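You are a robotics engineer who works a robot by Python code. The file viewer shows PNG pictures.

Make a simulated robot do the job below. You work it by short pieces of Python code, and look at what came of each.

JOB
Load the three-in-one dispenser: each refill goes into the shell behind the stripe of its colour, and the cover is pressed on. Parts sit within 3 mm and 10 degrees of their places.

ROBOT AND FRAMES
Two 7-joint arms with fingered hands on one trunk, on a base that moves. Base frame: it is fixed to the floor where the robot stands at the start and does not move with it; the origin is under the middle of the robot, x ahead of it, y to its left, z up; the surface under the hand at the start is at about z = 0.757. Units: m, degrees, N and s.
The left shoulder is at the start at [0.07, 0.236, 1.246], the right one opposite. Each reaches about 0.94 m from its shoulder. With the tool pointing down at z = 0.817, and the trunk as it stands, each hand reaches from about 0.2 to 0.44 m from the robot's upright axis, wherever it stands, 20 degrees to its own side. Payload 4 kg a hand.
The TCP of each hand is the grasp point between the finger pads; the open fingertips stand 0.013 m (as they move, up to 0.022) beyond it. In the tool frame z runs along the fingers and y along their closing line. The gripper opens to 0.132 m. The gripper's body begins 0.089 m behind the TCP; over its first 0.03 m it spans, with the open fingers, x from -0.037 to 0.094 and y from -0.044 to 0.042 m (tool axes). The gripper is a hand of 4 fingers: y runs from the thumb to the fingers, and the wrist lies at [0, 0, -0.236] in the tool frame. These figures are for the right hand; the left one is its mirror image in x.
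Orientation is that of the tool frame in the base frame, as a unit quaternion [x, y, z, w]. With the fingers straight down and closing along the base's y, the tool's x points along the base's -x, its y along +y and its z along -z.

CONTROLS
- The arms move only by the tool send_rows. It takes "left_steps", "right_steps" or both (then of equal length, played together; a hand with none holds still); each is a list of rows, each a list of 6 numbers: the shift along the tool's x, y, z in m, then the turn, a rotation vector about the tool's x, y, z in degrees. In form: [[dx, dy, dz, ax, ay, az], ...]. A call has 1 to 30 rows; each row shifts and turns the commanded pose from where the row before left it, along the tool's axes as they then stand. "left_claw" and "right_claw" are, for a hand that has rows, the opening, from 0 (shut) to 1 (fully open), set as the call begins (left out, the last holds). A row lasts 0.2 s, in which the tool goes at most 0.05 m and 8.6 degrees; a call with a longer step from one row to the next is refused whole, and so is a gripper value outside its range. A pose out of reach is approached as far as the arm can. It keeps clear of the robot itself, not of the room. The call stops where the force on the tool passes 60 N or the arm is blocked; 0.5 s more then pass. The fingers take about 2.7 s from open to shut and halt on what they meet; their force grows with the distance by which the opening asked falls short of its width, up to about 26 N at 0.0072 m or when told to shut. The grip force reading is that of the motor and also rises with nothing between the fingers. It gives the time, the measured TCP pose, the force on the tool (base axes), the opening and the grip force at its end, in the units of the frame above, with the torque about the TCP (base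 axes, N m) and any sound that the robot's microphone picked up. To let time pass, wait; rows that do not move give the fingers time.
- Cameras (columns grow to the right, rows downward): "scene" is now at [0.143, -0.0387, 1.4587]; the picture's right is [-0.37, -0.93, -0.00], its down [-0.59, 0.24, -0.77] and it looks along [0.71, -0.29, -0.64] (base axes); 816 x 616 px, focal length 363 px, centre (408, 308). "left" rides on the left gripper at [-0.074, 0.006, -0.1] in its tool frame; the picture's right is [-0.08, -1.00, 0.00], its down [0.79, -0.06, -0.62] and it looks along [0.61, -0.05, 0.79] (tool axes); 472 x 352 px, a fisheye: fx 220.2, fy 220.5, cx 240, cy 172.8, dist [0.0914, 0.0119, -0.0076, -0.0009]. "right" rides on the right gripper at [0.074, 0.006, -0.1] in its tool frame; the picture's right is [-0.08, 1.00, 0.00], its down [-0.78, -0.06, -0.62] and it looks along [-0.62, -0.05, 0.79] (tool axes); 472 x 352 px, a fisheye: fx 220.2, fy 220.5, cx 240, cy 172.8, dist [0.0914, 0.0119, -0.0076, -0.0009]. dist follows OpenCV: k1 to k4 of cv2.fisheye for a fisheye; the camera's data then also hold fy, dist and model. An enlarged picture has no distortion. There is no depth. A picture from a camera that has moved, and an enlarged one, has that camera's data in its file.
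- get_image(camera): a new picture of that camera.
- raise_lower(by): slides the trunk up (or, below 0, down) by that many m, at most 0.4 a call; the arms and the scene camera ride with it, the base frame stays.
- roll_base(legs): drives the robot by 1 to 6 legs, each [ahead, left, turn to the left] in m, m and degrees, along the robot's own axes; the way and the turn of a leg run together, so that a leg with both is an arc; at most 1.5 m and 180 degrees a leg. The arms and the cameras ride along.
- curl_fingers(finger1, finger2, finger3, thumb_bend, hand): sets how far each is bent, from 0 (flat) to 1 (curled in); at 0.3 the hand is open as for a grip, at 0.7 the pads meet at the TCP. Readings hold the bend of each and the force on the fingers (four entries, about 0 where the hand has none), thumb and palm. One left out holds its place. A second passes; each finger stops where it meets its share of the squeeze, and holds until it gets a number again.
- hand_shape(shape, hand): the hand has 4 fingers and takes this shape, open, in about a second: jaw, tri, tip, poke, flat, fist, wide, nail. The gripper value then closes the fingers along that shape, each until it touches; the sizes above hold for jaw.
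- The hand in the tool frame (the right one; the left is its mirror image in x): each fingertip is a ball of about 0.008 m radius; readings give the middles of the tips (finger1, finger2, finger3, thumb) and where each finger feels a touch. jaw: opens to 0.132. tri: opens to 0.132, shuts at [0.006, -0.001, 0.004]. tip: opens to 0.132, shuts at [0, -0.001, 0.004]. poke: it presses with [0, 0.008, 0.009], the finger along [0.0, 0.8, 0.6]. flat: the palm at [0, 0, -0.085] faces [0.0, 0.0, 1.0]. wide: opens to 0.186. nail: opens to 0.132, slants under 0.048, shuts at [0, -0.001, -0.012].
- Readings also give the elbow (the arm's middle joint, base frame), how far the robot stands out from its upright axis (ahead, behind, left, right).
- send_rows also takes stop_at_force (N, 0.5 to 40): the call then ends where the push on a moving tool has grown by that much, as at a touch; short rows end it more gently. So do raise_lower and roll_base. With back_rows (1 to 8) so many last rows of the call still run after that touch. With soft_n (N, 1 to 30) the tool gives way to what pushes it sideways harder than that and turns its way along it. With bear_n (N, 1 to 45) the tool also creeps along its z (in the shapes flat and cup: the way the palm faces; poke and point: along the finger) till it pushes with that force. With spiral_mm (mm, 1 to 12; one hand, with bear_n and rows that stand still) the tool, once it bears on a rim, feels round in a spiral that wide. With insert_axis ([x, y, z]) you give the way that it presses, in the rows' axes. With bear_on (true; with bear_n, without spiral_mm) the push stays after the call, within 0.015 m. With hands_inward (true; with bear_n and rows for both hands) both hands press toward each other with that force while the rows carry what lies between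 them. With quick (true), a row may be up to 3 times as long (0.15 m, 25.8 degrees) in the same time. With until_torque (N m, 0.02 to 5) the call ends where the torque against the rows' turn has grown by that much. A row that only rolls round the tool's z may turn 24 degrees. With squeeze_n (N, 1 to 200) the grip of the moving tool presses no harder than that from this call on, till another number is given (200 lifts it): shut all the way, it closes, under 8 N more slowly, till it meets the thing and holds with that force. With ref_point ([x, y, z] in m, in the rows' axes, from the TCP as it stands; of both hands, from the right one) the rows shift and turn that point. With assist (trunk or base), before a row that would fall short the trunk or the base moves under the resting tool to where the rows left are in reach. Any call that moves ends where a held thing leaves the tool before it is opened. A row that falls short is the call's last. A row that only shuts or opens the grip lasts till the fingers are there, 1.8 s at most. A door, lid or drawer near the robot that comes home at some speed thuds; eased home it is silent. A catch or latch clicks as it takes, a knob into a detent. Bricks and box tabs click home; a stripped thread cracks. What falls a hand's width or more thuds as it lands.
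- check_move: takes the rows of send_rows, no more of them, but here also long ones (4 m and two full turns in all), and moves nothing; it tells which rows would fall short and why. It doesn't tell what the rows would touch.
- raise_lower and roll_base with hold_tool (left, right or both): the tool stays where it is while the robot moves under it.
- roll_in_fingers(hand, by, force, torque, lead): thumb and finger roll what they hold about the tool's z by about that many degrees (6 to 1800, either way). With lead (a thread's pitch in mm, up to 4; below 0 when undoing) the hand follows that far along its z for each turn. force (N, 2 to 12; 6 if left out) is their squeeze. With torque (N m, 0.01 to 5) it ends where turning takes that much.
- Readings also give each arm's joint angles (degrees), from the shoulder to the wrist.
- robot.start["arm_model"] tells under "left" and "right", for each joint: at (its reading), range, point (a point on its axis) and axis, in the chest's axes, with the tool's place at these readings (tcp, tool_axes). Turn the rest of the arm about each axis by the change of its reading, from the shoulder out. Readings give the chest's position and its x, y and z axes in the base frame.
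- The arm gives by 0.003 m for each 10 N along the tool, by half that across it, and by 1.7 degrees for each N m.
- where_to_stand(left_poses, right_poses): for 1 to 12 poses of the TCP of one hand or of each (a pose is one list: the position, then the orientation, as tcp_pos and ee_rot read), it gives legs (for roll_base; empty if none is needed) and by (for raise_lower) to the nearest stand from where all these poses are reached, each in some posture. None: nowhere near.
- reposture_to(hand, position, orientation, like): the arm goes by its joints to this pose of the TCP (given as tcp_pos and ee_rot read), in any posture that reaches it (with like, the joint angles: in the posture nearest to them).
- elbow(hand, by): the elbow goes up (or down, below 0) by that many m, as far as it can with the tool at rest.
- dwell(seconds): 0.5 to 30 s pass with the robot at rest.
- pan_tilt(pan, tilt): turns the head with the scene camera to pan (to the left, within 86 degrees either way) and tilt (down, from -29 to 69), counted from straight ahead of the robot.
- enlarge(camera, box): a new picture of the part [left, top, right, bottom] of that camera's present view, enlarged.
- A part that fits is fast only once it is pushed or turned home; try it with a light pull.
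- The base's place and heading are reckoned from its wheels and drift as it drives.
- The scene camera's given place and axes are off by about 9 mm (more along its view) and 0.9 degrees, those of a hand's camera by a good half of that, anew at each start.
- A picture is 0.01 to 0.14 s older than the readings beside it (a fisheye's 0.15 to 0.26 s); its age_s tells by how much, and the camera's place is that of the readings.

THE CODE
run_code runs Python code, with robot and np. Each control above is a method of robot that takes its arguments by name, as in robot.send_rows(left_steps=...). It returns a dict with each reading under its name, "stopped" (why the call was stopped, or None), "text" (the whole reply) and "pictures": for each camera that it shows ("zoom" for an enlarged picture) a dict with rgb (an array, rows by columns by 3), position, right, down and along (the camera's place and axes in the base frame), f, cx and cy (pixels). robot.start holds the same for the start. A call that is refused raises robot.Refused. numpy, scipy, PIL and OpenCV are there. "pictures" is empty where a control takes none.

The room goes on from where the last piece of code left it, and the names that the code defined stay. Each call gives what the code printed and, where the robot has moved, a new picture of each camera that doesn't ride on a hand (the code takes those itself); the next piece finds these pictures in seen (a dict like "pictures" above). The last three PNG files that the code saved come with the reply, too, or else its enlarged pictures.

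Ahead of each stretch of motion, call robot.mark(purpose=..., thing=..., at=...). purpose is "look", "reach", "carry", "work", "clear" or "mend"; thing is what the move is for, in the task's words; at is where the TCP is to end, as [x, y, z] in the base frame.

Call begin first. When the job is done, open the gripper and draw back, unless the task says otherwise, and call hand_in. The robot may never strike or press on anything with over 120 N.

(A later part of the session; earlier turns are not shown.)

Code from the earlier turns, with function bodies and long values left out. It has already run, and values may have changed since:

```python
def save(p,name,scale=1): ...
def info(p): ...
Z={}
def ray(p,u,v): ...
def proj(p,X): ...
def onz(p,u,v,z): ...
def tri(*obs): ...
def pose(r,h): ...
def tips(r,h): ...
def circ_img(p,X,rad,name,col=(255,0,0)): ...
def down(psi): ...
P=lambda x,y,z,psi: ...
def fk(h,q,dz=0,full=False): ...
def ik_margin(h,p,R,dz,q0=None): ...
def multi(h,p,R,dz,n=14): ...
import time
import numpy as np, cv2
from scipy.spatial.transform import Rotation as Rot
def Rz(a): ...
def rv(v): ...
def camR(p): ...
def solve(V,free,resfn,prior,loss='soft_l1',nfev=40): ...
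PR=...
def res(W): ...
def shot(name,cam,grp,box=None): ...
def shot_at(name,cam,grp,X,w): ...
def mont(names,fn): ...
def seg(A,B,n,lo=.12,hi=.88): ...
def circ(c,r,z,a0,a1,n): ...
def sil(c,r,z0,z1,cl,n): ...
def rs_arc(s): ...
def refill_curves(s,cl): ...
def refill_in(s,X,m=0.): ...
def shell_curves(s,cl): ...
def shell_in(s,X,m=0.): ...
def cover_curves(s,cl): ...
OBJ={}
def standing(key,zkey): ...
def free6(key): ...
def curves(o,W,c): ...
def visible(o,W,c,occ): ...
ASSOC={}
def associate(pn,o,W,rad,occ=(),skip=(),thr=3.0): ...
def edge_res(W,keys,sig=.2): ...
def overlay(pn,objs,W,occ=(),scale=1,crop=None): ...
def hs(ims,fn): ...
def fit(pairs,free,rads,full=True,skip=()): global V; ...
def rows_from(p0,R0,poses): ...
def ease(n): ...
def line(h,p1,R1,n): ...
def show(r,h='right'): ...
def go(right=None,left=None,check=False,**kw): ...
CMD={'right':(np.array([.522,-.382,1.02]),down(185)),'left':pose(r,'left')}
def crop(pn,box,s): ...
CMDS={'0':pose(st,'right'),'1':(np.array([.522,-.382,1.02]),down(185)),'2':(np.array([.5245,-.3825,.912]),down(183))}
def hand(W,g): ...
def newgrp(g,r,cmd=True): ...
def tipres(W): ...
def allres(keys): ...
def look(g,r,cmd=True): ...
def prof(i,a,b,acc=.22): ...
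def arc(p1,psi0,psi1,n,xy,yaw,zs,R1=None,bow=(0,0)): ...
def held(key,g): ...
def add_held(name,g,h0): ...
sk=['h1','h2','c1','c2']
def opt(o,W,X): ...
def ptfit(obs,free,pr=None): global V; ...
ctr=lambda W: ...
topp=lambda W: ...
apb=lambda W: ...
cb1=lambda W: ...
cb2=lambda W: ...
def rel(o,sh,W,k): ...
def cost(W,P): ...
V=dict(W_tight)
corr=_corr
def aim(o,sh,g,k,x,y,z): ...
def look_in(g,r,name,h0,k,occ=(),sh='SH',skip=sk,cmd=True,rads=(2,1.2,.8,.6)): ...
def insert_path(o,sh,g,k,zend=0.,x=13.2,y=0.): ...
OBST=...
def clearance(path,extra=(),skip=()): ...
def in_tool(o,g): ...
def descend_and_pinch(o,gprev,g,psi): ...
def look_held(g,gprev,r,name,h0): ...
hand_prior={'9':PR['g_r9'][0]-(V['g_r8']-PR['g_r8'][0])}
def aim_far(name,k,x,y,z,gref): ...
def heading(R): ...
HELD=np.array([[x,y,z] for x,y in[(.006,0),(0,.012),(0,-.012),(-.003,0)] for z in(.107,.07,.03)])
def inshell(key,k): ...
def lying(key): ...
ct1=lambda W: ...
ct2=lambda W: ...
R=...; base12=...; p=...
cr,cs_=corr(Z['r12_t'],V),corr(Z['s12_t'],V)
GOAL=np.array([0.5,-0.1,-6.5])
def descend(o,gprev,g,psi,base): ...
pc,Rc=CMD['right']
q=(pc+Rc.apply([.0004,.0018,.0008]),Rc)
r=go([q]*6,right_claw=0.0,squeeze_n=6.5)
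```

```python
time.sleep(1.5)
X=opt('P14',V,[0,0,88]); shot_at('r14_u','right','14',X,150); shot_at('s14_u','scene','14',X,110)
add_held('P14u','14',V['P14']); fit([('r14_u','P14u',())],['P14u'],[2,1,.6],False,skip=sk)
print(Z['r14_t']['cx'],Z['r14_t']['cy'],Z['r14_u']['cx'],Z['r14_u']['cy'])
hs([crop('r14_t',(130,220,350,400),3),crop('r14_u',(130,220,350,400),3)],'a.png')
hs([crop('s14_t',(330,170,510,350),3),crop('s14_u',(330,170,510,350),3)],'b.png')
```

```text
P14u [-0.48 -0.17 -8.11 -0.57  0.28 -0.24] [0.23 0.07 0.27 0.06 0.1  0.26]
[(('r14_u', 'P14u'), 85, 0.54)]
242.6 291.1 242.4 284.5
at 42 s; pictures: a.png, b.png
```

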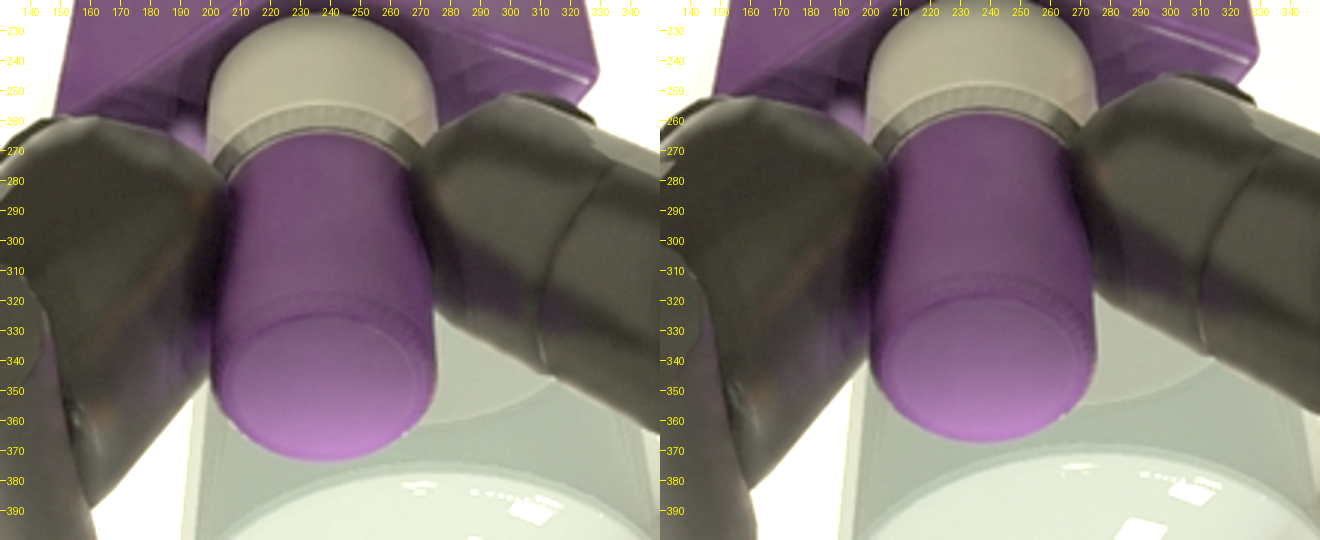

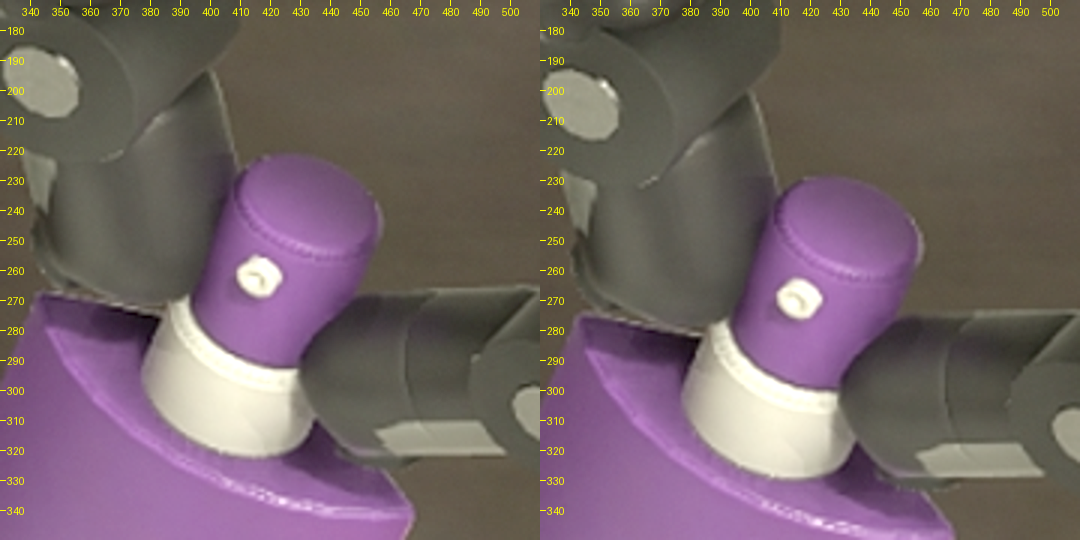

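```python
p1,R1=aim_far('P14',240,13.3,0,134,'6'); print(p1,heading(R1))
z0=CMD['right'][0][2]
path=arc(p1,289.6,heading(R1),29,(7,29),(7,29),[(0,13,.97-z0),(11,23,p1[2]-.97)],R1=R1,bow=(.006,-.002))
print(clearance(path,[HELD],skip=['P'])); c=go(path,check=True); print(c['text'])
if 'every row is in reach' in c['text']:
    robot.mark(purpose="carry",thing="purple refill",at=[float(p1[0]),float(p1[1]),.874])
    r=go(path); show(r)
    if not r['stopped']: prs15=look_in('15',r,'P15',V['P14'],240,occ=('TI',),rads=(4,3,2,1.2,.8,.6))
```

```text
[ 0.6763 -0.071   1.0022] 222.62225552584854
{'water': (0.068, 20), 'spray': (0.095, 25), 'violet': (0.044, 1), 'pink': (0.06, 1), 'O': (0.014, 1), 'cover': (0.035, 12), 'shell': (0.004, 29)}
right_steps 29 max step 0.034 3.71
every row is in reach
right fingertips at the last pose, as now bent (base frame): [[0.601, -0.022, 1.005], [0.669, -0.063, 0.997], [0.634, 0.01, 1.005], [0.686, -0.082, 0.999]]
right_steps 29 max step 0.034 3.71
t 48.8 stopped None
  right tcp_pos [0.6767, -0.0707, 1.0043]
  right ee_rot [-0.363, 0.932, 0.005, 0.002]
  right force [0.6, 0.4, -0.5]
  right wrist_torque [-0.01, 0.02, -0.01]
  right gripper_width 0.008
  right finger_force 6.7
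  right finger forces [0.0, 6.3, 0.0, 0.0, 6.2, 0.0]
  right fingertips [[0.0223, 0.0788, 0.0038], [-0.0008, 0.0124, 0.0061], [-0.0227, 0.0776, 0.0029], [0.0001, -0.014, 0.0041]]
  right joint angles [109.3, -1.6, -126.0, 48.3, -74.4, 38.5, 6.8]
  right elbow [0.405, -0.2005, 1.3418]
  chest [0.0039, -0.0006, 1.2445] []
grp 15 pic-cmd [1.2 0.5 2.4] read-cmd [0.4 0.3 2.1]
P15 [ 0.88  0.01 -9.66 -2.47  0.47  2.57] [0.18 0.07 0.26 0.05 0.06 0.15]
g_r15 [ 0.8  -0.06 -2.23  0.16 -0.26 -0.14] [0.33 0.26 0.2  0.05 0.06 0.1 ]
g_s15 [ 0.53 -1.61  0.1   0.2   0.18  0.38] [0.66 0.69 0.5  0.04 0.05 0.07]
[(('r15_t', 'P15'), 73, 0.82), (('r15_s', 'P15'), 26, 0.89), (('s15_t', 'P15'), 100, 0.54), (('s15_s', 'P15'), 30, 0.51), (('r15_t', 'SH'), 62, 0.41), (('r15_s', 'SH'), 62, 0.48), (('s15_t', 'SH'), 62, 0.36), (('s15_s', 'SH'), 64, 0.38)]
REL (array([ 14.041 ,  -4.3596, 134.9424]), array([ 13.5913,  -0.1098, 254.8176]), np.float64(2.2485768549528475))
at 49 s; pictures: scene, b.png, c.png
```

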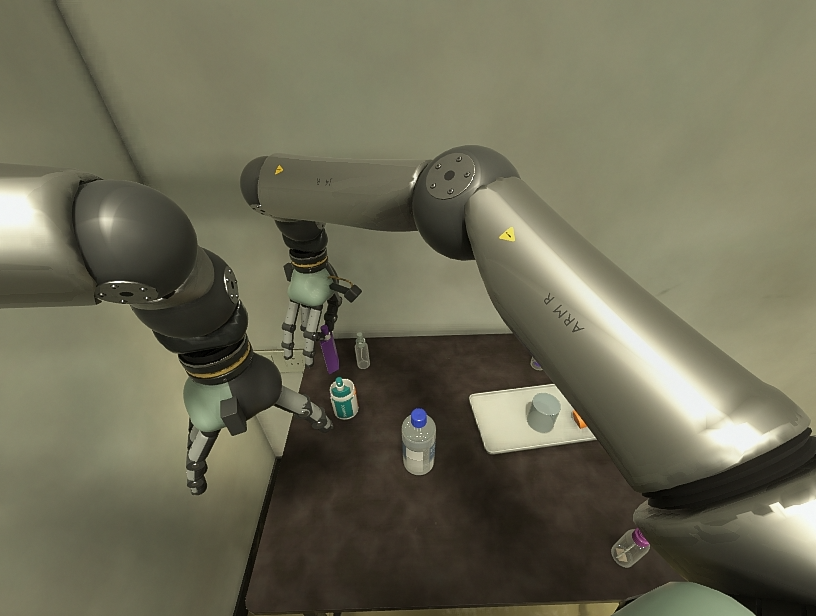

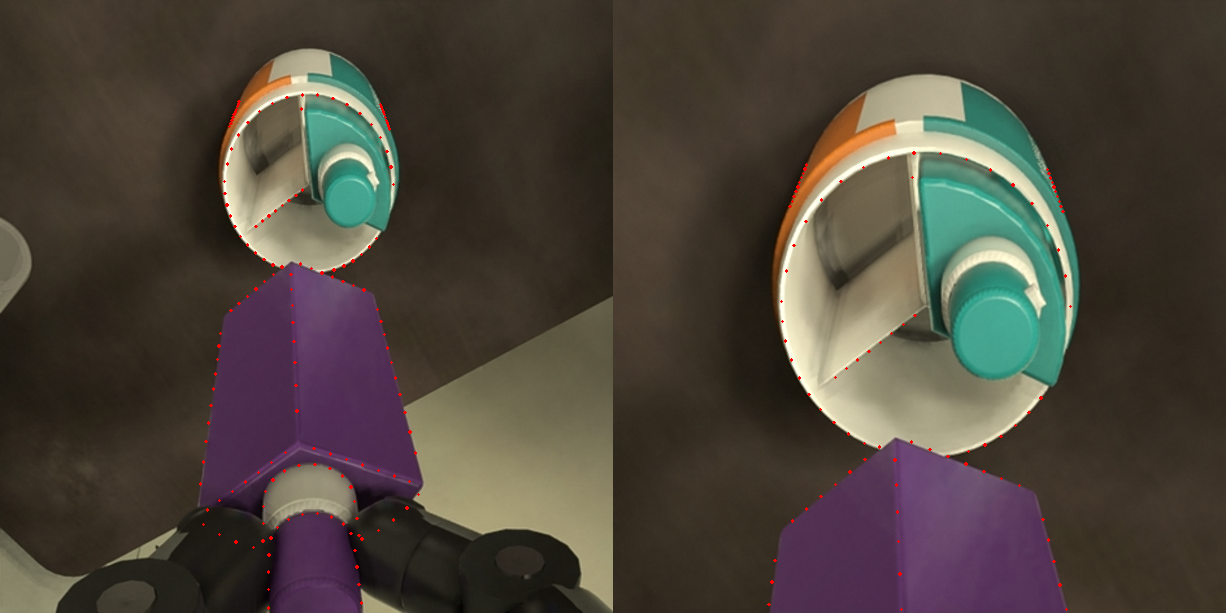

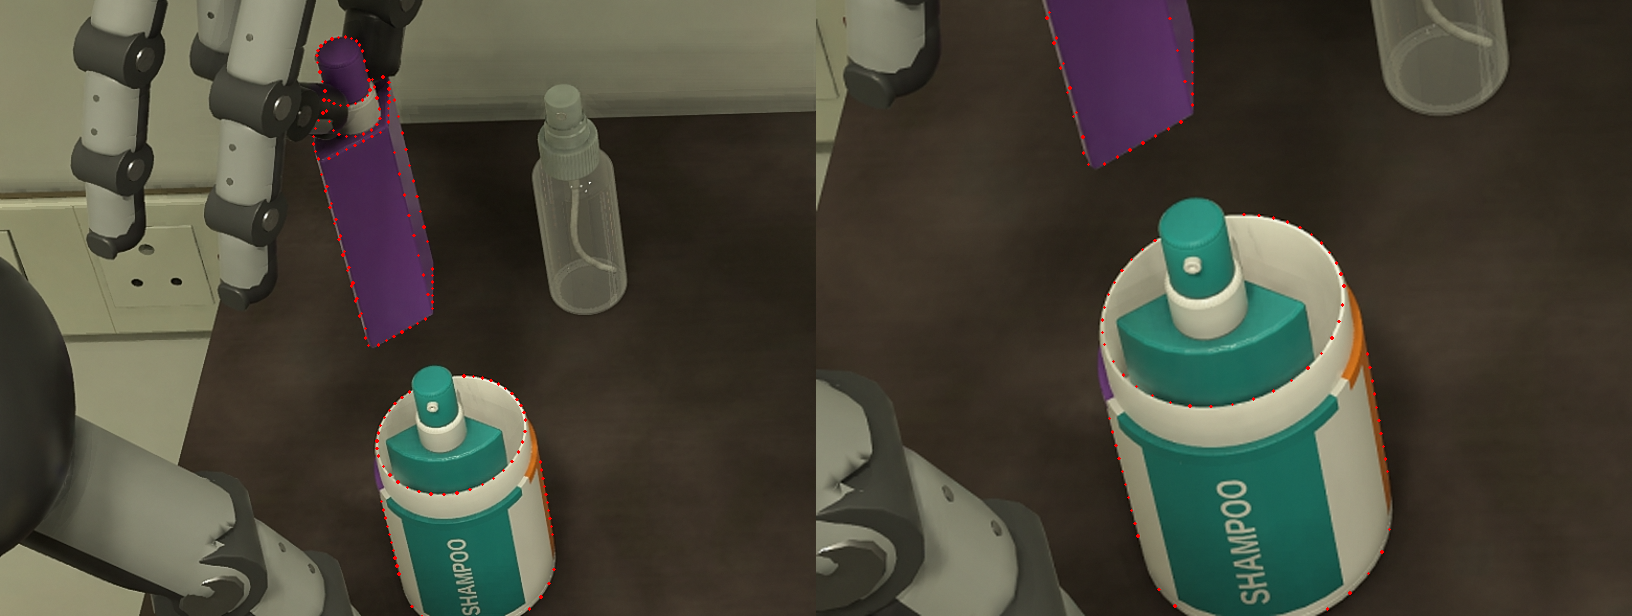

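```python
pa,Ra=aim('P15','SH','15',240,13.6,-0.3,124); p1,R1=aim('P15','SH','15',240,13.4,-0.2,98.5)
path=line('right',pa,Ra,3); path+=[(pa+(p1-pa)*s,R1) for s in (.35,.7,.92,1)]
r=go(path); show(r)
prs16=look_in('16',r,'P16',V['P15'],240,occ=('TI',),rads=(3,2,1.2,.8,.6))
```

```text
right_steps 7 max step 0.0089 1.26
t 50.5 stopped None
  right tcp_pos [0.6771, -0.0731, 0.9667]
  right ee_rot [-0.344, 0.939, 0.019, -0.007]
  right force [1.1, -0.1, -1.0]
  right wrist_torque [-0.02, 0.02, 0.04]
  right gripper_width 0.008
  right finger_force 6.4
  right finger forces [0.1, 6.2, 0.0, 0.1, 6.4, 0.0]
  right fingertips [[0.0223, 0.0788, 0.0038], [-0.0008, 0.0124, 0.0061], [-0.0227, 0.0776, 0.0029], [0.0001, -0.014, 0.0041]]
  right joint angles [104.9, -1.8, -126.3, 45.5, -72.7, 38.2, 7.9]
  right elbow [0.4122, -0.1969, 1.315]
  chest [0.004, -0.0004, 1.2445] []
grp 16 pic-cmd [ 2.6 -0.9  2.4] read-cmd [ 1.1 -2.1  0.9]
P16 [ 0.55  0.17 -8.61 -2.44  0.36  1.23] [0.18 0.06 0.24 0.05 0.07 0.15]
g_r16 [-2.75  1.31  3.02 -0.33 -0.21  0.17] [0.35 0.27 0.23 0.06 0.07 0.1 ]
g_s16 [ 0.37 -1.49  1.28  0.34  0.2   0.19] [0.68 0.7  0.5  0.04 0.05 0.07]
[(('r16_t', 'P16'), 75, 0.46), (('r16_s', 'P16'), 29, 0.49), (('s16_t', 'P16'), 91, 0.99), (('s16_s', 'P16'), 40, 0.9), (('r16_t', 'SH'), 45, 1.29), (('r16_s', 'SH'), 43, 1.34), (('s16_t', 'SH'), 64, 0.35), (('s16_s', 'SH'), 59, 0.28)]
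REL (array([ 10.9214,   0.3986, 102.2363]), array([ 11.6149,   1.4336, 222.1812]), np.float64(-0.8878694869882235))
at 51 s; pictures: scene, b.png, c.png
```

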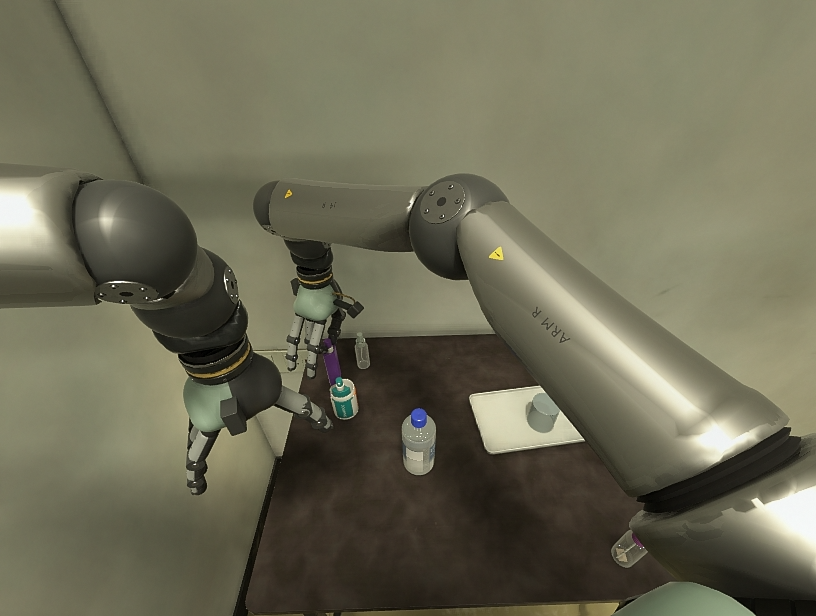

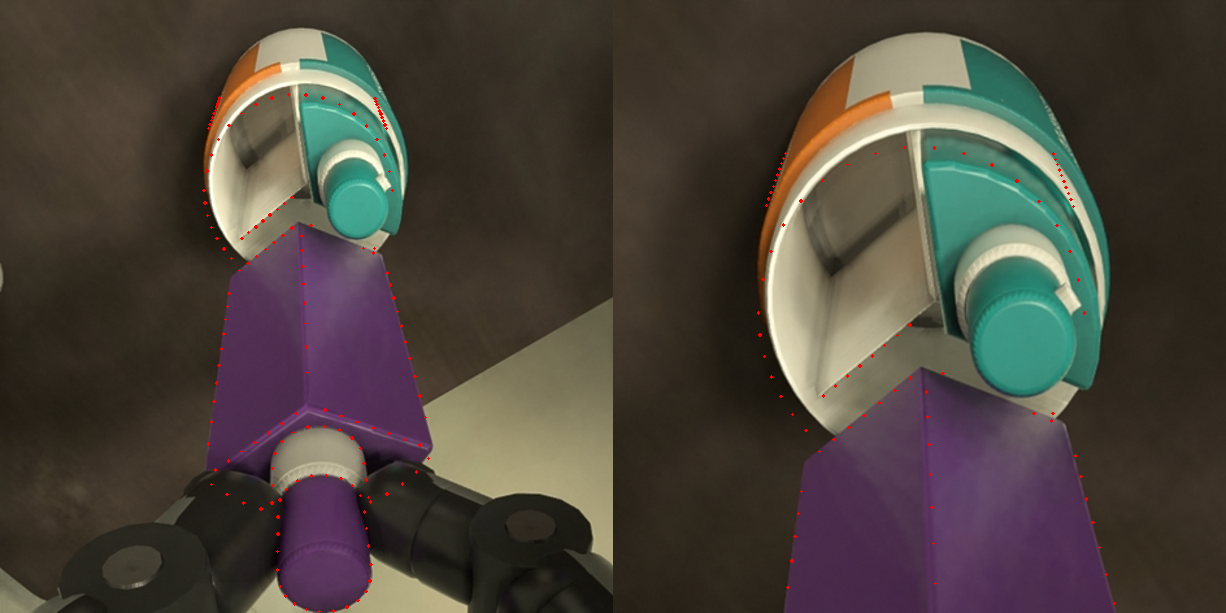

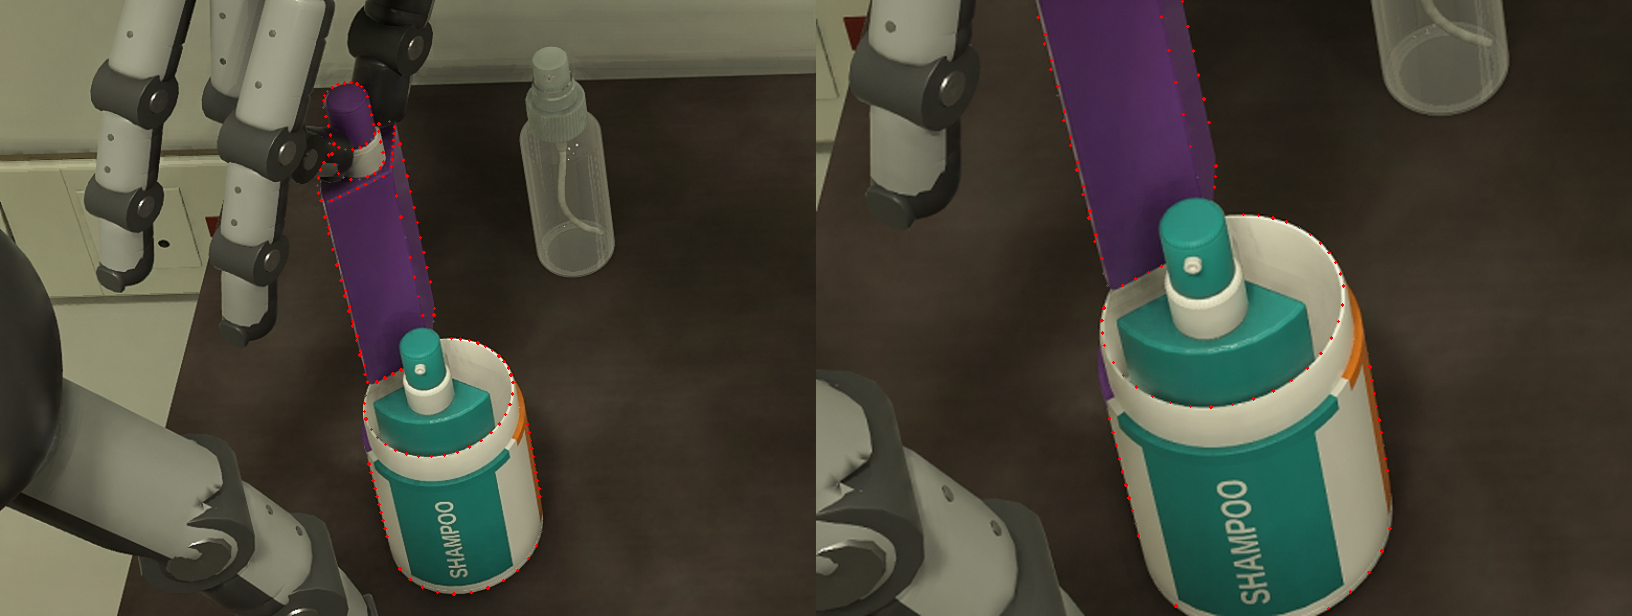

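```python
def inshell6(key,k):
    def f(W):
        ts,Rs=OBJ['SH'][1](W); Rc=Rs@Rz(k); h=W[key]; R=Rc@rv([h[3],h[4],0])@Rz(h[5])
        return ts+Rc@np.array([h[0],h[1],h[2]+W['rs'][8]])-R[:,2]*W['rs'][8],R
    return f
V['TI']=np.array([13.2,0,3.3,0,0,0.]); OBJ['TI']=('refill',inshell6('TI',0)); PR['TI']=(V['TI'].copy(),np.array([1,1,1,.4,.4,1.]))
skI=['b1','b2','ba','va','v1','v2','s1','s2']
def pairs_ref(g,held_,refs): return [(c+g+e,o,tuple(x for x in [held_,'SH']+list(refs) if x!=o)) for c in 'rs' for e in('_t','_s') for o in refs]
fit(pairs_ref('15','P15',['TI']),['TI'],[1.5,1,.6],False,skip=skI)
def refit_in(g,name,k,refs,rads=(2,1.2,.8,.6),show_=True):
    global V
    ns=[c+g+e for c in 'rs' for e in ('_t','_s')]
    A=[(n,name,('SH',)+tuple(refs)) for n in ns]; B=[(n,'SH',(name,)+tuple(refs)) for n in ns]; C=pairs_ref(g,name,refs)
    keys=[(a,b) for a,b,_ in A+B+C]; fr=[name,'g_r'+g,'g_s'+g]
    for rad in rads:
        for a,b,occ in A: associate(a,b,V,rad,occ,sk)
        for a,b,occ in B: associate(a,b,V,rad,occ)
        for a,b,occ in C: associate(a,b,V,rad,occ,skI)
        V,sd=solve(V,fr,lambda W:edge_res(W,keys),PR,nfev=12)
    for k_ in fr: print(k_,np.round(V[k_],2))
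    print([(k_,len(ASSOC[k_][0]),round(float(np.median(np.abs(edge_res(V,[k_])))),2)) for k_ in keys if len(ASSOC[k_][0])])
    print('REL',rel(name,'SH',V,k))
    hs([overlay(n,[name,'SH']+list(refs),V,scale=1.3) for n in ns[:2]],'b.png'); hs([overlay(n,[name,'SH']+list(refs),V) for n in ns[2:]],'c.png')
V['g_r16']=PR['g_r16'][0].copy(); V['P16']=V['P15'].copy()
ptfit([('r16_s','SH',ctr,(935-613)/1.3,300/1.3),('r16_s','TI',topp,(1022-613)/1.3,343/1.3),('s16_s','TI',topp,377,222)],['g_r16'])
refit_in('16','P16',240,['TI'])
```

```text
TI [13.47  0.06  3.23 -0.08  0.05  0.8 ] [0.06 0.05 0.07 0.13 0.12 0.21]
[(('r15_t', 'TI'), 64, 1.25), (('r15_s', 'TI'), 64, 1.25), (('s15_t', 'TI'), 63, 0.54), (('s15_s', 'TI'), 63, 0.7)]
g_r16 [ 1.94  0.31 -0.15  0.04  0.04 -0.05]
[-0.7 -0.2  0.3  0.5 -0.6  0.8]
P16 [ 0.46  0.12 -8.61 -2.45  0.5   1.28]
g_r16 [ 1.76  0.54 -1.91 -0.05 -0.05 -0.05]
g_s16 [ 0.25 -2.42  0.45  0.32  0.17  0.31]
[(('r16_t', 'P16'), 76, 0.45), (('r16_s', 'P16'), 30, 0.31), (('s16_t', 'P16'), 91, 0.73), (('s16_s', 'P16'), 40, 1.17), (('r16_t', 'SH'), 60, 0.47), (('r16_s', 'SH'), 60, 0.42), (('s16_t', 'SH'), 63, 0.34), (('s16_s', 'SH'), 58, 0.46), (('r16_t', 'TI'), 63, 0.63), (('r16_s', 'TI'), 63, 0.82), (('s16_t', 'TI'), 63, 0.4), (('s16_s', 'TI'), 63, 0.49)]
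REL (array([13.7528, -2.4302, 97.3725]), array([ 14.5913,  -2.0308, 217.3202]), np.float64(-1.0635290352028413))
at 51 s; pictures: b.png, c.png
```

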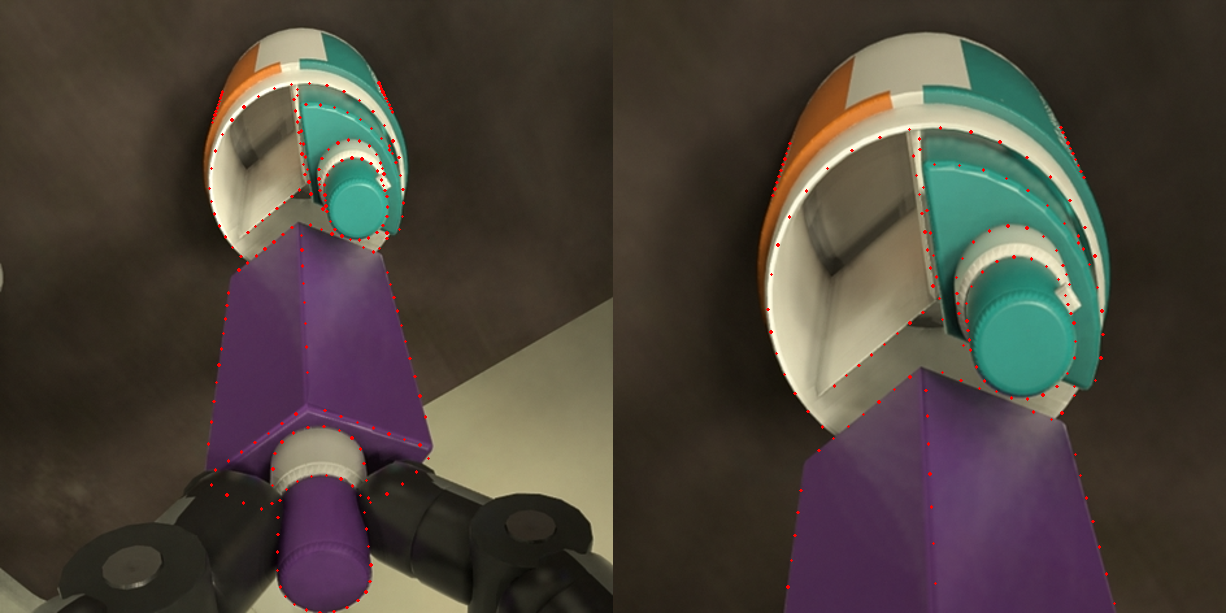

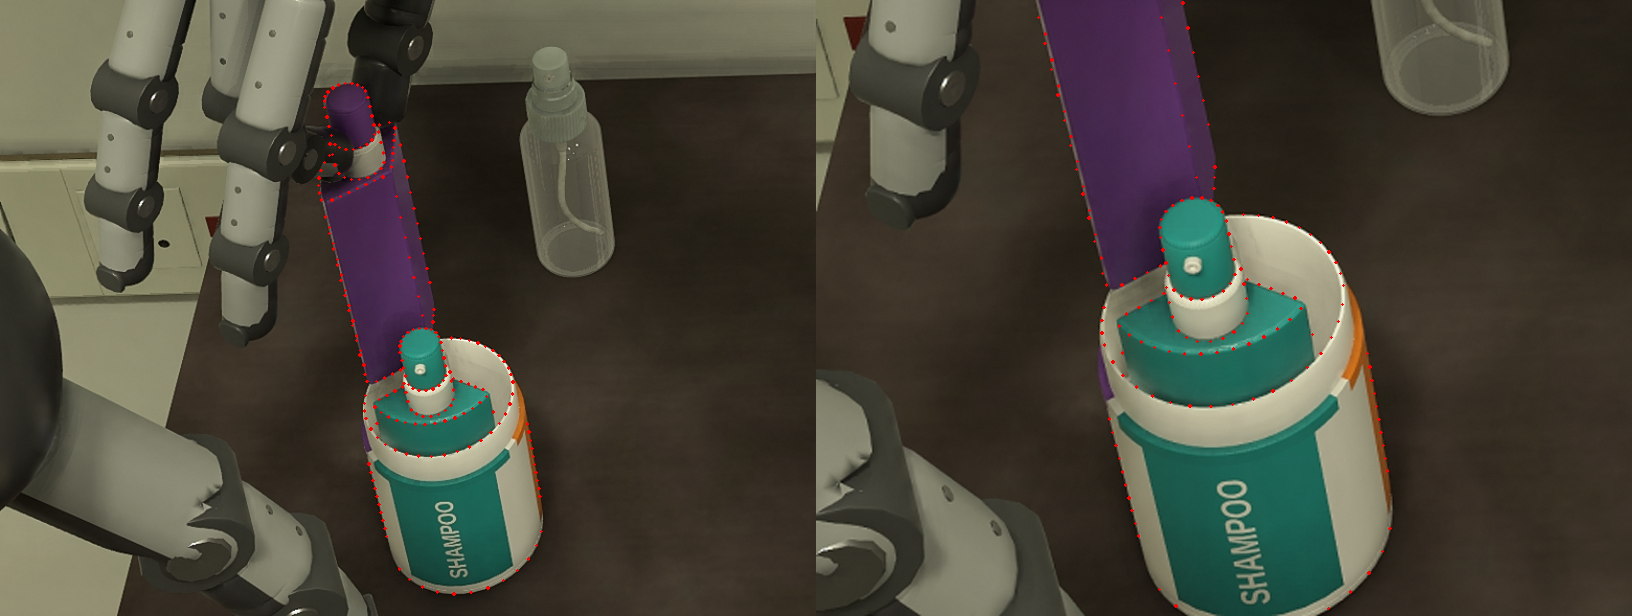

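```python
path=[aim('P16','SH','16',240,13.3,y,z) for y,z in[(-.9,96.5),(-.5,93),(-.2,88),(-.1,83.5)]]
r=go(path,stop_at_force=3); show(r)
def look_in2(g,gprev,r,name,h0,k,refs,cmd=True):
    look(g,r,cmd); V['g_s'+g]=V['g_s'+gprev].copy(); PR['g_s'+g]=(V['g_s5'].copy(),np.array([1.5,1.5,1.5,.1,.1,.1]))
    V['g_r'+g]=PR['g_r'+g][0]+np.r_[(V['g_r'+gprev]-PR['g_r'+gprev][0])[:3],0,0,0]
    add_held(name,g,h0); PR[name]=(V[name].copy(),np.array([1,1,1,1,1,2.]))
    t,R=OBJ[name][1](V); s=np.r_[V['SH'][:2],V['ztab'][0]+78]/1000; mid=(t+R[:,2]*60)/1000
    shot_at('r%s_t'%g,'right',g,(mid+s)/2+[0,0,.03],150); shot_at('r%s_s'%g,'right',g,s+[0,0,.01],85)
    shot_at('s%s_t'%g,'scene',g,(mid+s)/2+[0,0,.005],130); shot_at('s%s_s'%g,'scene',g,s+[0,0,.01],80)
    PR['g_r'+g]=(PR['g_r'+g][0],np.array([2,2,2,.15,.15,.15]))
    refit_in(g,name,k,refs,rads=(2.5,2,1.2,.8,.6))
look_in2('17','16',r,'P17',V['P16'],240,['TI'],cmd=not r['stopped'])
```

```text
right_steps 4 max step 0.005 1.15
t 51.7 stopped None
  right tcp_pos [0.6744, -0.0702, 0.954]
  right ee_rot [-0.353, 0.935, 0.022, -0.004]
  right force [0.8, 0.2, -0.7]
  right wrist_torque [-0.04, -0.01, -0.03]
  right gripper_width 0.008
  right finger_force 6.8
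  right finger forces [0.0, 6.4, 0.0, 0.0, 6.3, 0.1]
  right fingertips [[0.0223, 0.0788, 0.0038], [-0.0008, 0.0124, 0.0061], [-0.0227, 0.0776, 0.0029], [0.0001, -0.014, 0.0041]]
  right joint angles [103.8, -0.7, -125.1, 47.4, -71.3, 36.0, 8.3]
  right elbow [0.4112, -0.2055, 1.3089]
  chest [0.0041, -0.0005, 1.2445] []
grp 17 pic-cmd [ 1.5 -0.2  1.8] read-cmd [0.6 0.2 2.1]
P17 [ 0.86  0.23 -8.92 -2.52  0.29  1.54]
g_r17 [ 1.94  1.09 -0.51  0.03 -0.23 -0.33]
g_s17 [ 0.11 -3.76  2.58  0.31  0.27  0.48]
[(('r17_t', 'P17'), 76, 0.49), (('r17_s', 'P17'), 29, 0.16), (('s17_t', 'P17'), 81, 1.23), (('s17_s', 'P17'), 58, 1.29), (('r17_t', 'SH'), 52, 0.35), (('r17_s', 'SH'), 52, 0.45), (('s17_t', 'SH'), 61, 0.34), (('s17_s', 'SH'), 52, 0.49), (('r17_t', 'TI'), 63, 0.95), (('r17_s', 'TI'), 63, 0.94), (('s17_t', 'TI'), 63, 0.68), (('s17_s', 'TI'), 63, 0.52)]
REL (array([14.0009,  0.8549, 84.9116]), array([ 13.3708,   1.0494, 204.8611]), np.float64(0.029206510201506528))
at 52 s; pictures: scene, b.png, c.png
```

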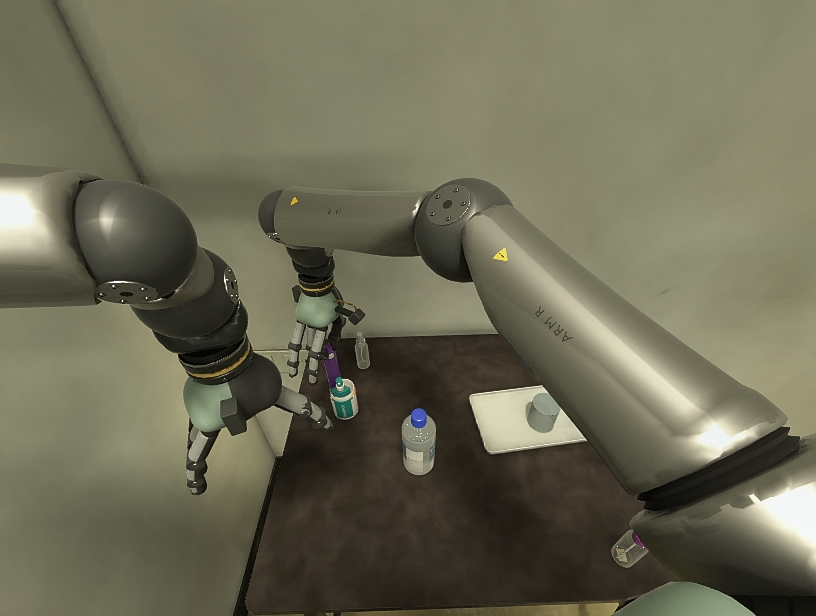

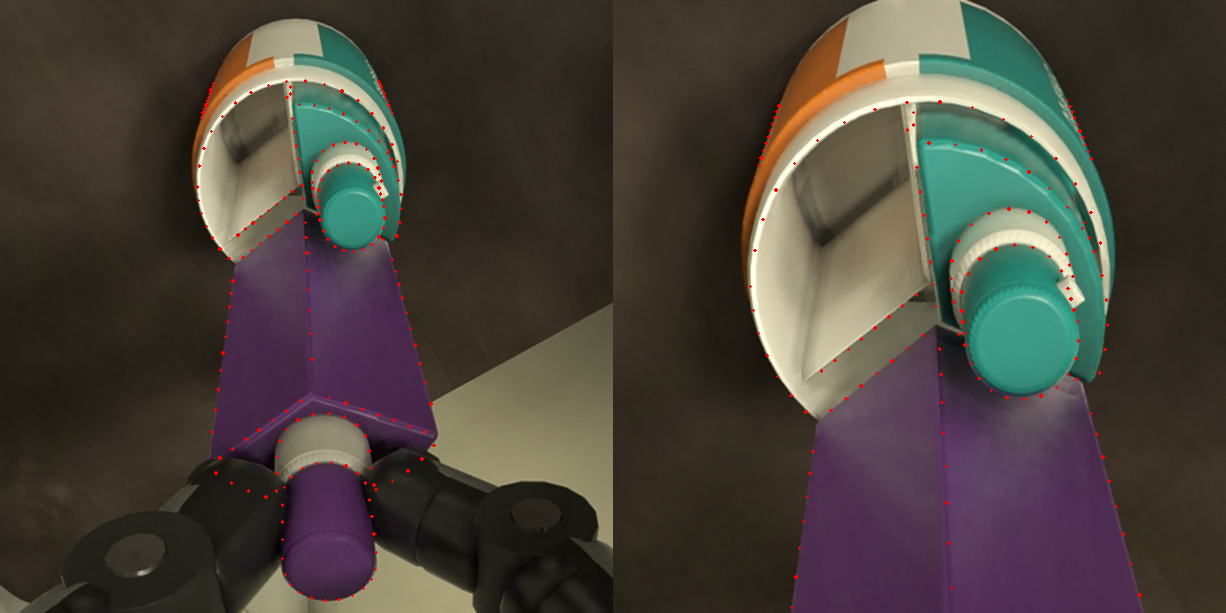

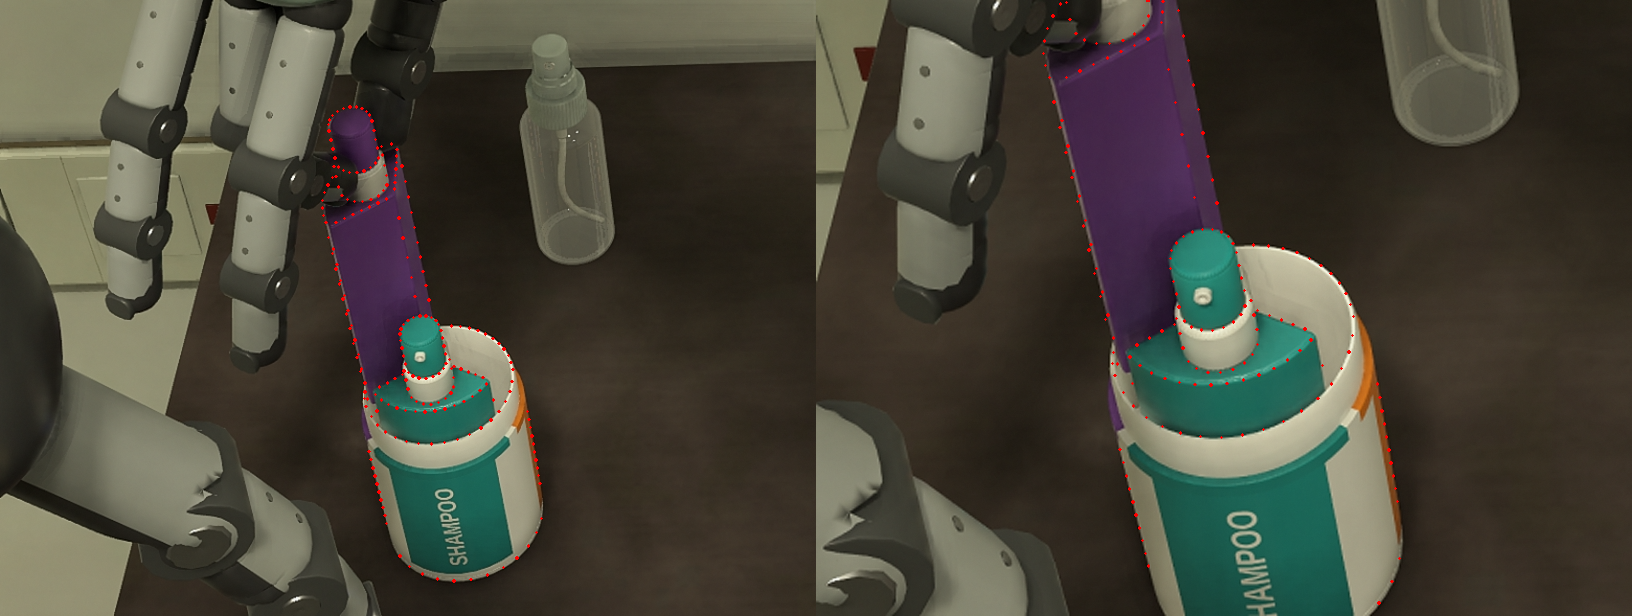

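```python
zs=[83.5,81,78.5,76,73.5,70,64,55,45,35,25,16,10,6.5,4.5,3,1.5,0.]
path=[aim('P17','SH','17',240,13.1 if z>60 else 13.3,0.05,z) for z in zs]
r=go(path,stop_at_force=3); show(r)
look_in2('18','17',r,'P18',V['P17'],240,['TI'],cmd=not r['stopped'])
```

```text
right_steps 18 max step 0.01 0.32
t 56.5 stopped stopped in row 17 (right hand): the force on the tool changed by as much as was asked; the commanded pose now lies on the row's line, as far along as the tool got
  right tcp_pos [0.6756, -0.0705, 0.8721]
  right ee_rot [-0.353, 0.935, 0.024, -0.007]
  right force [-0.4, 0.3, 0.6]
  right wrist_torque [0.01, -0.03, 0.01]
  right gripper_width 0.0075
  right finger_force 7.3
  right finger forces [0.0, 7.2, 0.0, 0.1, 7.5, 0.1]
  right fingertips [[0.0225, 0.0768, 0.0035], [-0.0005, 0.0123, 0.005], [-0.0227, 0.0776, 0.0029], [0.0001, -0.014, 0.0041]]
  right joint angles [95.2, -2.6, -127.3, 41.6, -66.1, 33.6, 8.0]
  right elbow [0.4137, -0.1952, 1.2554]
  chest [0.004, -0.0003, 1.2445] []
grp 18 pic-cmd [2.9 0.1 1.8] read-cmd [0. 0. 0.]
P18 [ 0.82 -0.4  -9.23 -1.44  0.87  2.26]
g_r18 [ 0.68  1.33 -2.61 -0.27 -0.04 -0.77]
g_s18 [0.6  0.52 0.44 0.14 0.17 0.19]
[(('r18_t', 'P18'), 35, 0.53), (('r18_s', 'P18'), 26, 0.72), (('s18_t', 'P18'), 32, 0.77), (('s18_s', 'P18'), 30, 0.71), (('r18_t', 'SH'), 51, 0.67), (('r18_s', 'SH'), 36, 0.74), (('s18_t', 'SH'), 62, 0.41), (('s18_s', 'SH'), 53, 0.54), (('r18_t', 'TI'), 62, 0.54), (('r18_s', 'TI'), 60, 0.68), (('s18_t', 'TI'), 63, 0.37), (('s18_s', 'TI'), 63, 0.5)]
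REL (array([12.9132,  1.3112,  2.8813]), array([ 14.5752,  -1.4126, 122.7902]), np.float64(0.24710792430642697))
at 57 s; pictures: scene, b.png, c.png
```

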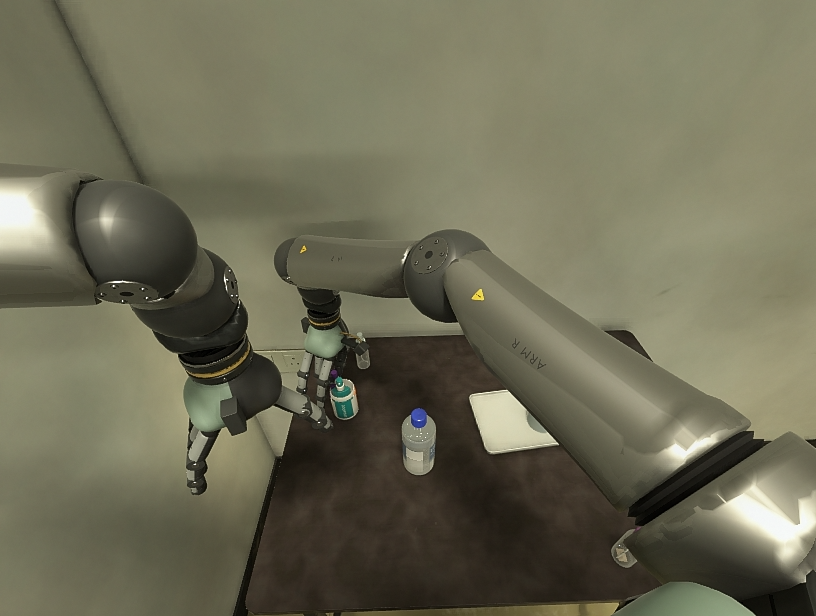

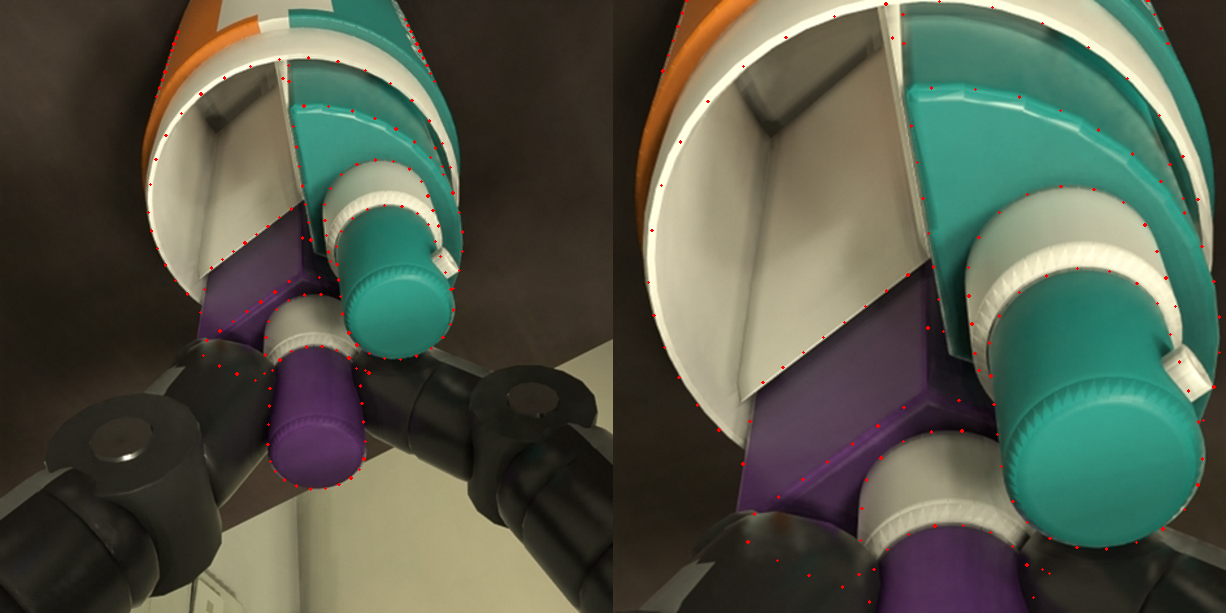

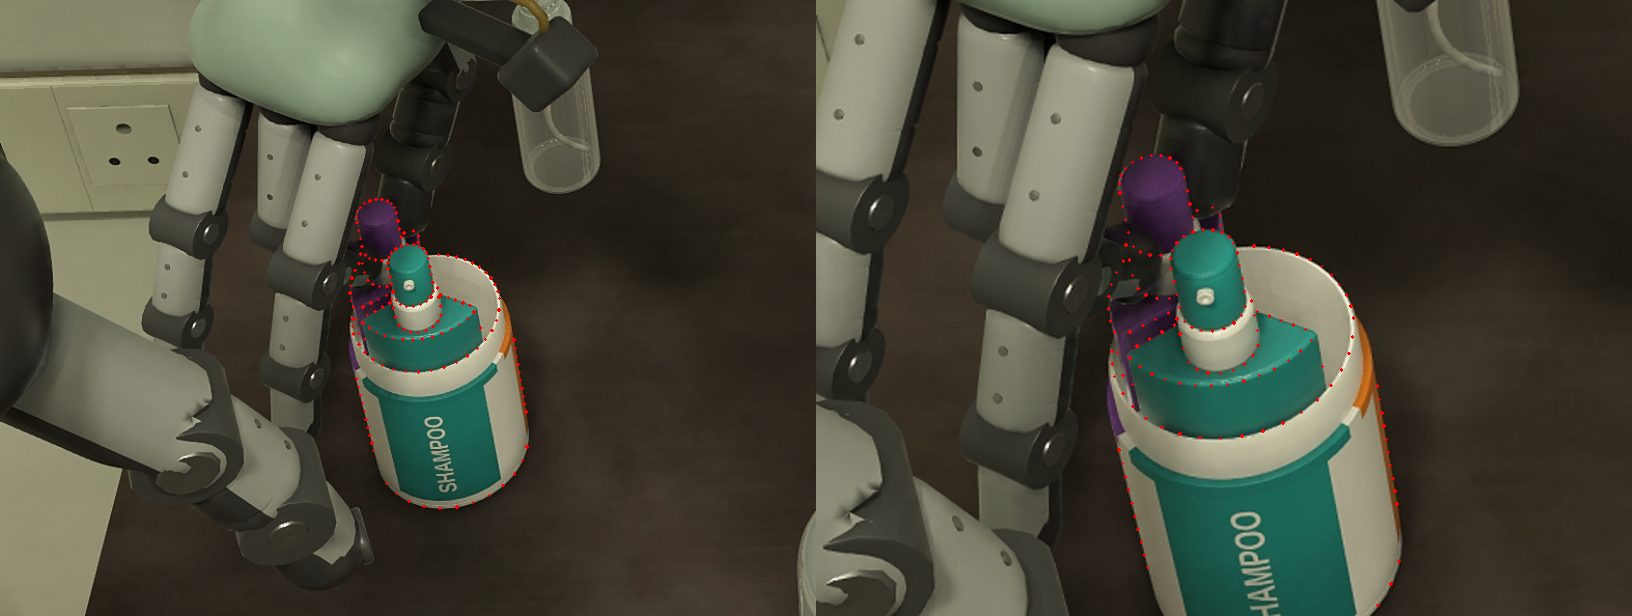

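```python
CMD['right']=(np.r_[path[-1][0][:2],r['right_tcp_pos'][2]],path[-1][1])
del OBST['P']; OBST['violet']=(.599,-.577,.018,.853); OBST['O']=(.42,-.595,.03,.797)
tO,RO=OBJ['OL'][1](V); ax=RO[:,2]; hd=np.degrees(np.arctan2(-ax[1],-ax[0])); print(hd)
def tilted(psi,b): return down(psi)*Rot.from_rotvec([0,-b,0],degrees=True)
Rg=tilted(hd,12); print('tool z',Rg.apply([0,0,1]))
pinch=(tO+ax*(V['rs'][8]-10))/1000; TIPMID=np.array([.0005,-.0001,.0048])
pg=pinch-Rg.apply(TIPMID); ph=pg+Rg.apply([.010,0,-.040])+[.004,0,-.001]; print(pinch,pg,ph)
z0=CMD['right'][0][2]; psi0=heading(CMD['right'][1])
path=arc(ph,psi0,hd,30,(3,24),(3,25),[(0,7,.955-z0),(15,30,ph[2]-.955)],R1=Rg,bow=(-.015,.005))
print(clearance(path)); c=go(path,check=True); print(c['text'])
print('at grasp',clearance([(pg,Rg)]))
```

```text
81.26264241342463
tool z [-0.0316 -0.2055 -0.9781]
[ 0.4104 -0.6501  0.7834] [ 0.4105 -0.6496  0.7882] [ 0.4173 -0.6317  0.8243]
Traceback (most recent call last):
  File "code56", line 9, in <module>
    path=arc(ph,psi0,hd,30,(3,24),(3,25),[(0,7,.955-z0),(15,30,ph[2]-.955)],R1=Rg,bow=(-.015,.005))
  File "code29", line 8, in arc
    assert np.linalg.norm(E0)<.2 and np.linalg.norm(E1)<.2 and abs(p0[2]+sum(z[2] for z in zs)-p1[2])<1e-6
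           ^^^^^^^^^^^^^^^^^^^^^^^^^^^^^^^^^^^^^^^^^^^^^^^^^^^^^^^^^^^^^^^^^^^^^^^^^^^^^^^^^^^^^^^^^^^^^^^
AssertionError
at 57 s; pictures: none, as the robot has not moved
```

```python
def arc(p1,psi0,psi1,n,xy,yaw,zs,R1=None,bow=(0,0)):
    p0,R0=CMD['right']; out=[]; p1=np.array(p1,float)
    E0=(down(psi0).inv()*R0).as_rotvec(); E1=np.zeros(3) if R1 is None else (down(psi1).inv()*R1).as_rotvec()
    assert np.linalg.norm(E0)<.9 and np.linalg.norm(E1)<.9 and abs(p0[2]+sum(z[2] for z in zs)-p1[2])<1e-6
    for i in range(1,n+1):
        s=float(prof(i,*xy,.3)); w=float(prof(i,*yaw,.18)); q=p0+(p1-p0)*s; q[:2]+=np.array(bow)*4*s*(1-s)
        q[2]=p0[2]+sum(dz*float(prof(i,a,b,.35)) for a,b,dz in zs)
        out.append((q,down(psi0+(psi1-psi0)*w)*Rot.from_rotvec(E0+(E1-E0)*w)))
    return out
ph=pg+Rg.apply([.008,0,-.033])+[.004,0,-.001]
path=arc(ph,psi0,hd,30,(3,25),(3,25),[(0,7,.955-z0),(16,30,ph[2]-.955)],R1=Rg,bow=(-.012,.004))
print(clearance(path)); c=go(path,check=True); print(c['text'])
print('at grasp',clearance([(pg,Rg)]))
```

```text
{'water': (0.045, 12), 'spray': (0.063, 1), 'violet': (0.064, 26), 'pink': (0.027, 26), 'O': (0.015, 30), 'cover': (0.056, 30), 'shell': (-0.012, 1)}
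right_steps 30 max step 0.0404 7.82
every row is in reach
right fingertips at the last pose, as now bent (base frame): [[0.497, -0.626, 0.81], [0.429, -0.638, 0.814], [0.491, -0.67, 0.821], [0.403, -0.634, 0.815]]
at grasp {'water': (0.322, 1), 'spray': (0.499, 1), 'violet': (0.077, 1), 'pink': (0.011, 1), 'O': (0.021, 1), 'cover': (0.048, 1), 'shell': (0.485, 1)}
at 57 s; pictures: scene
```

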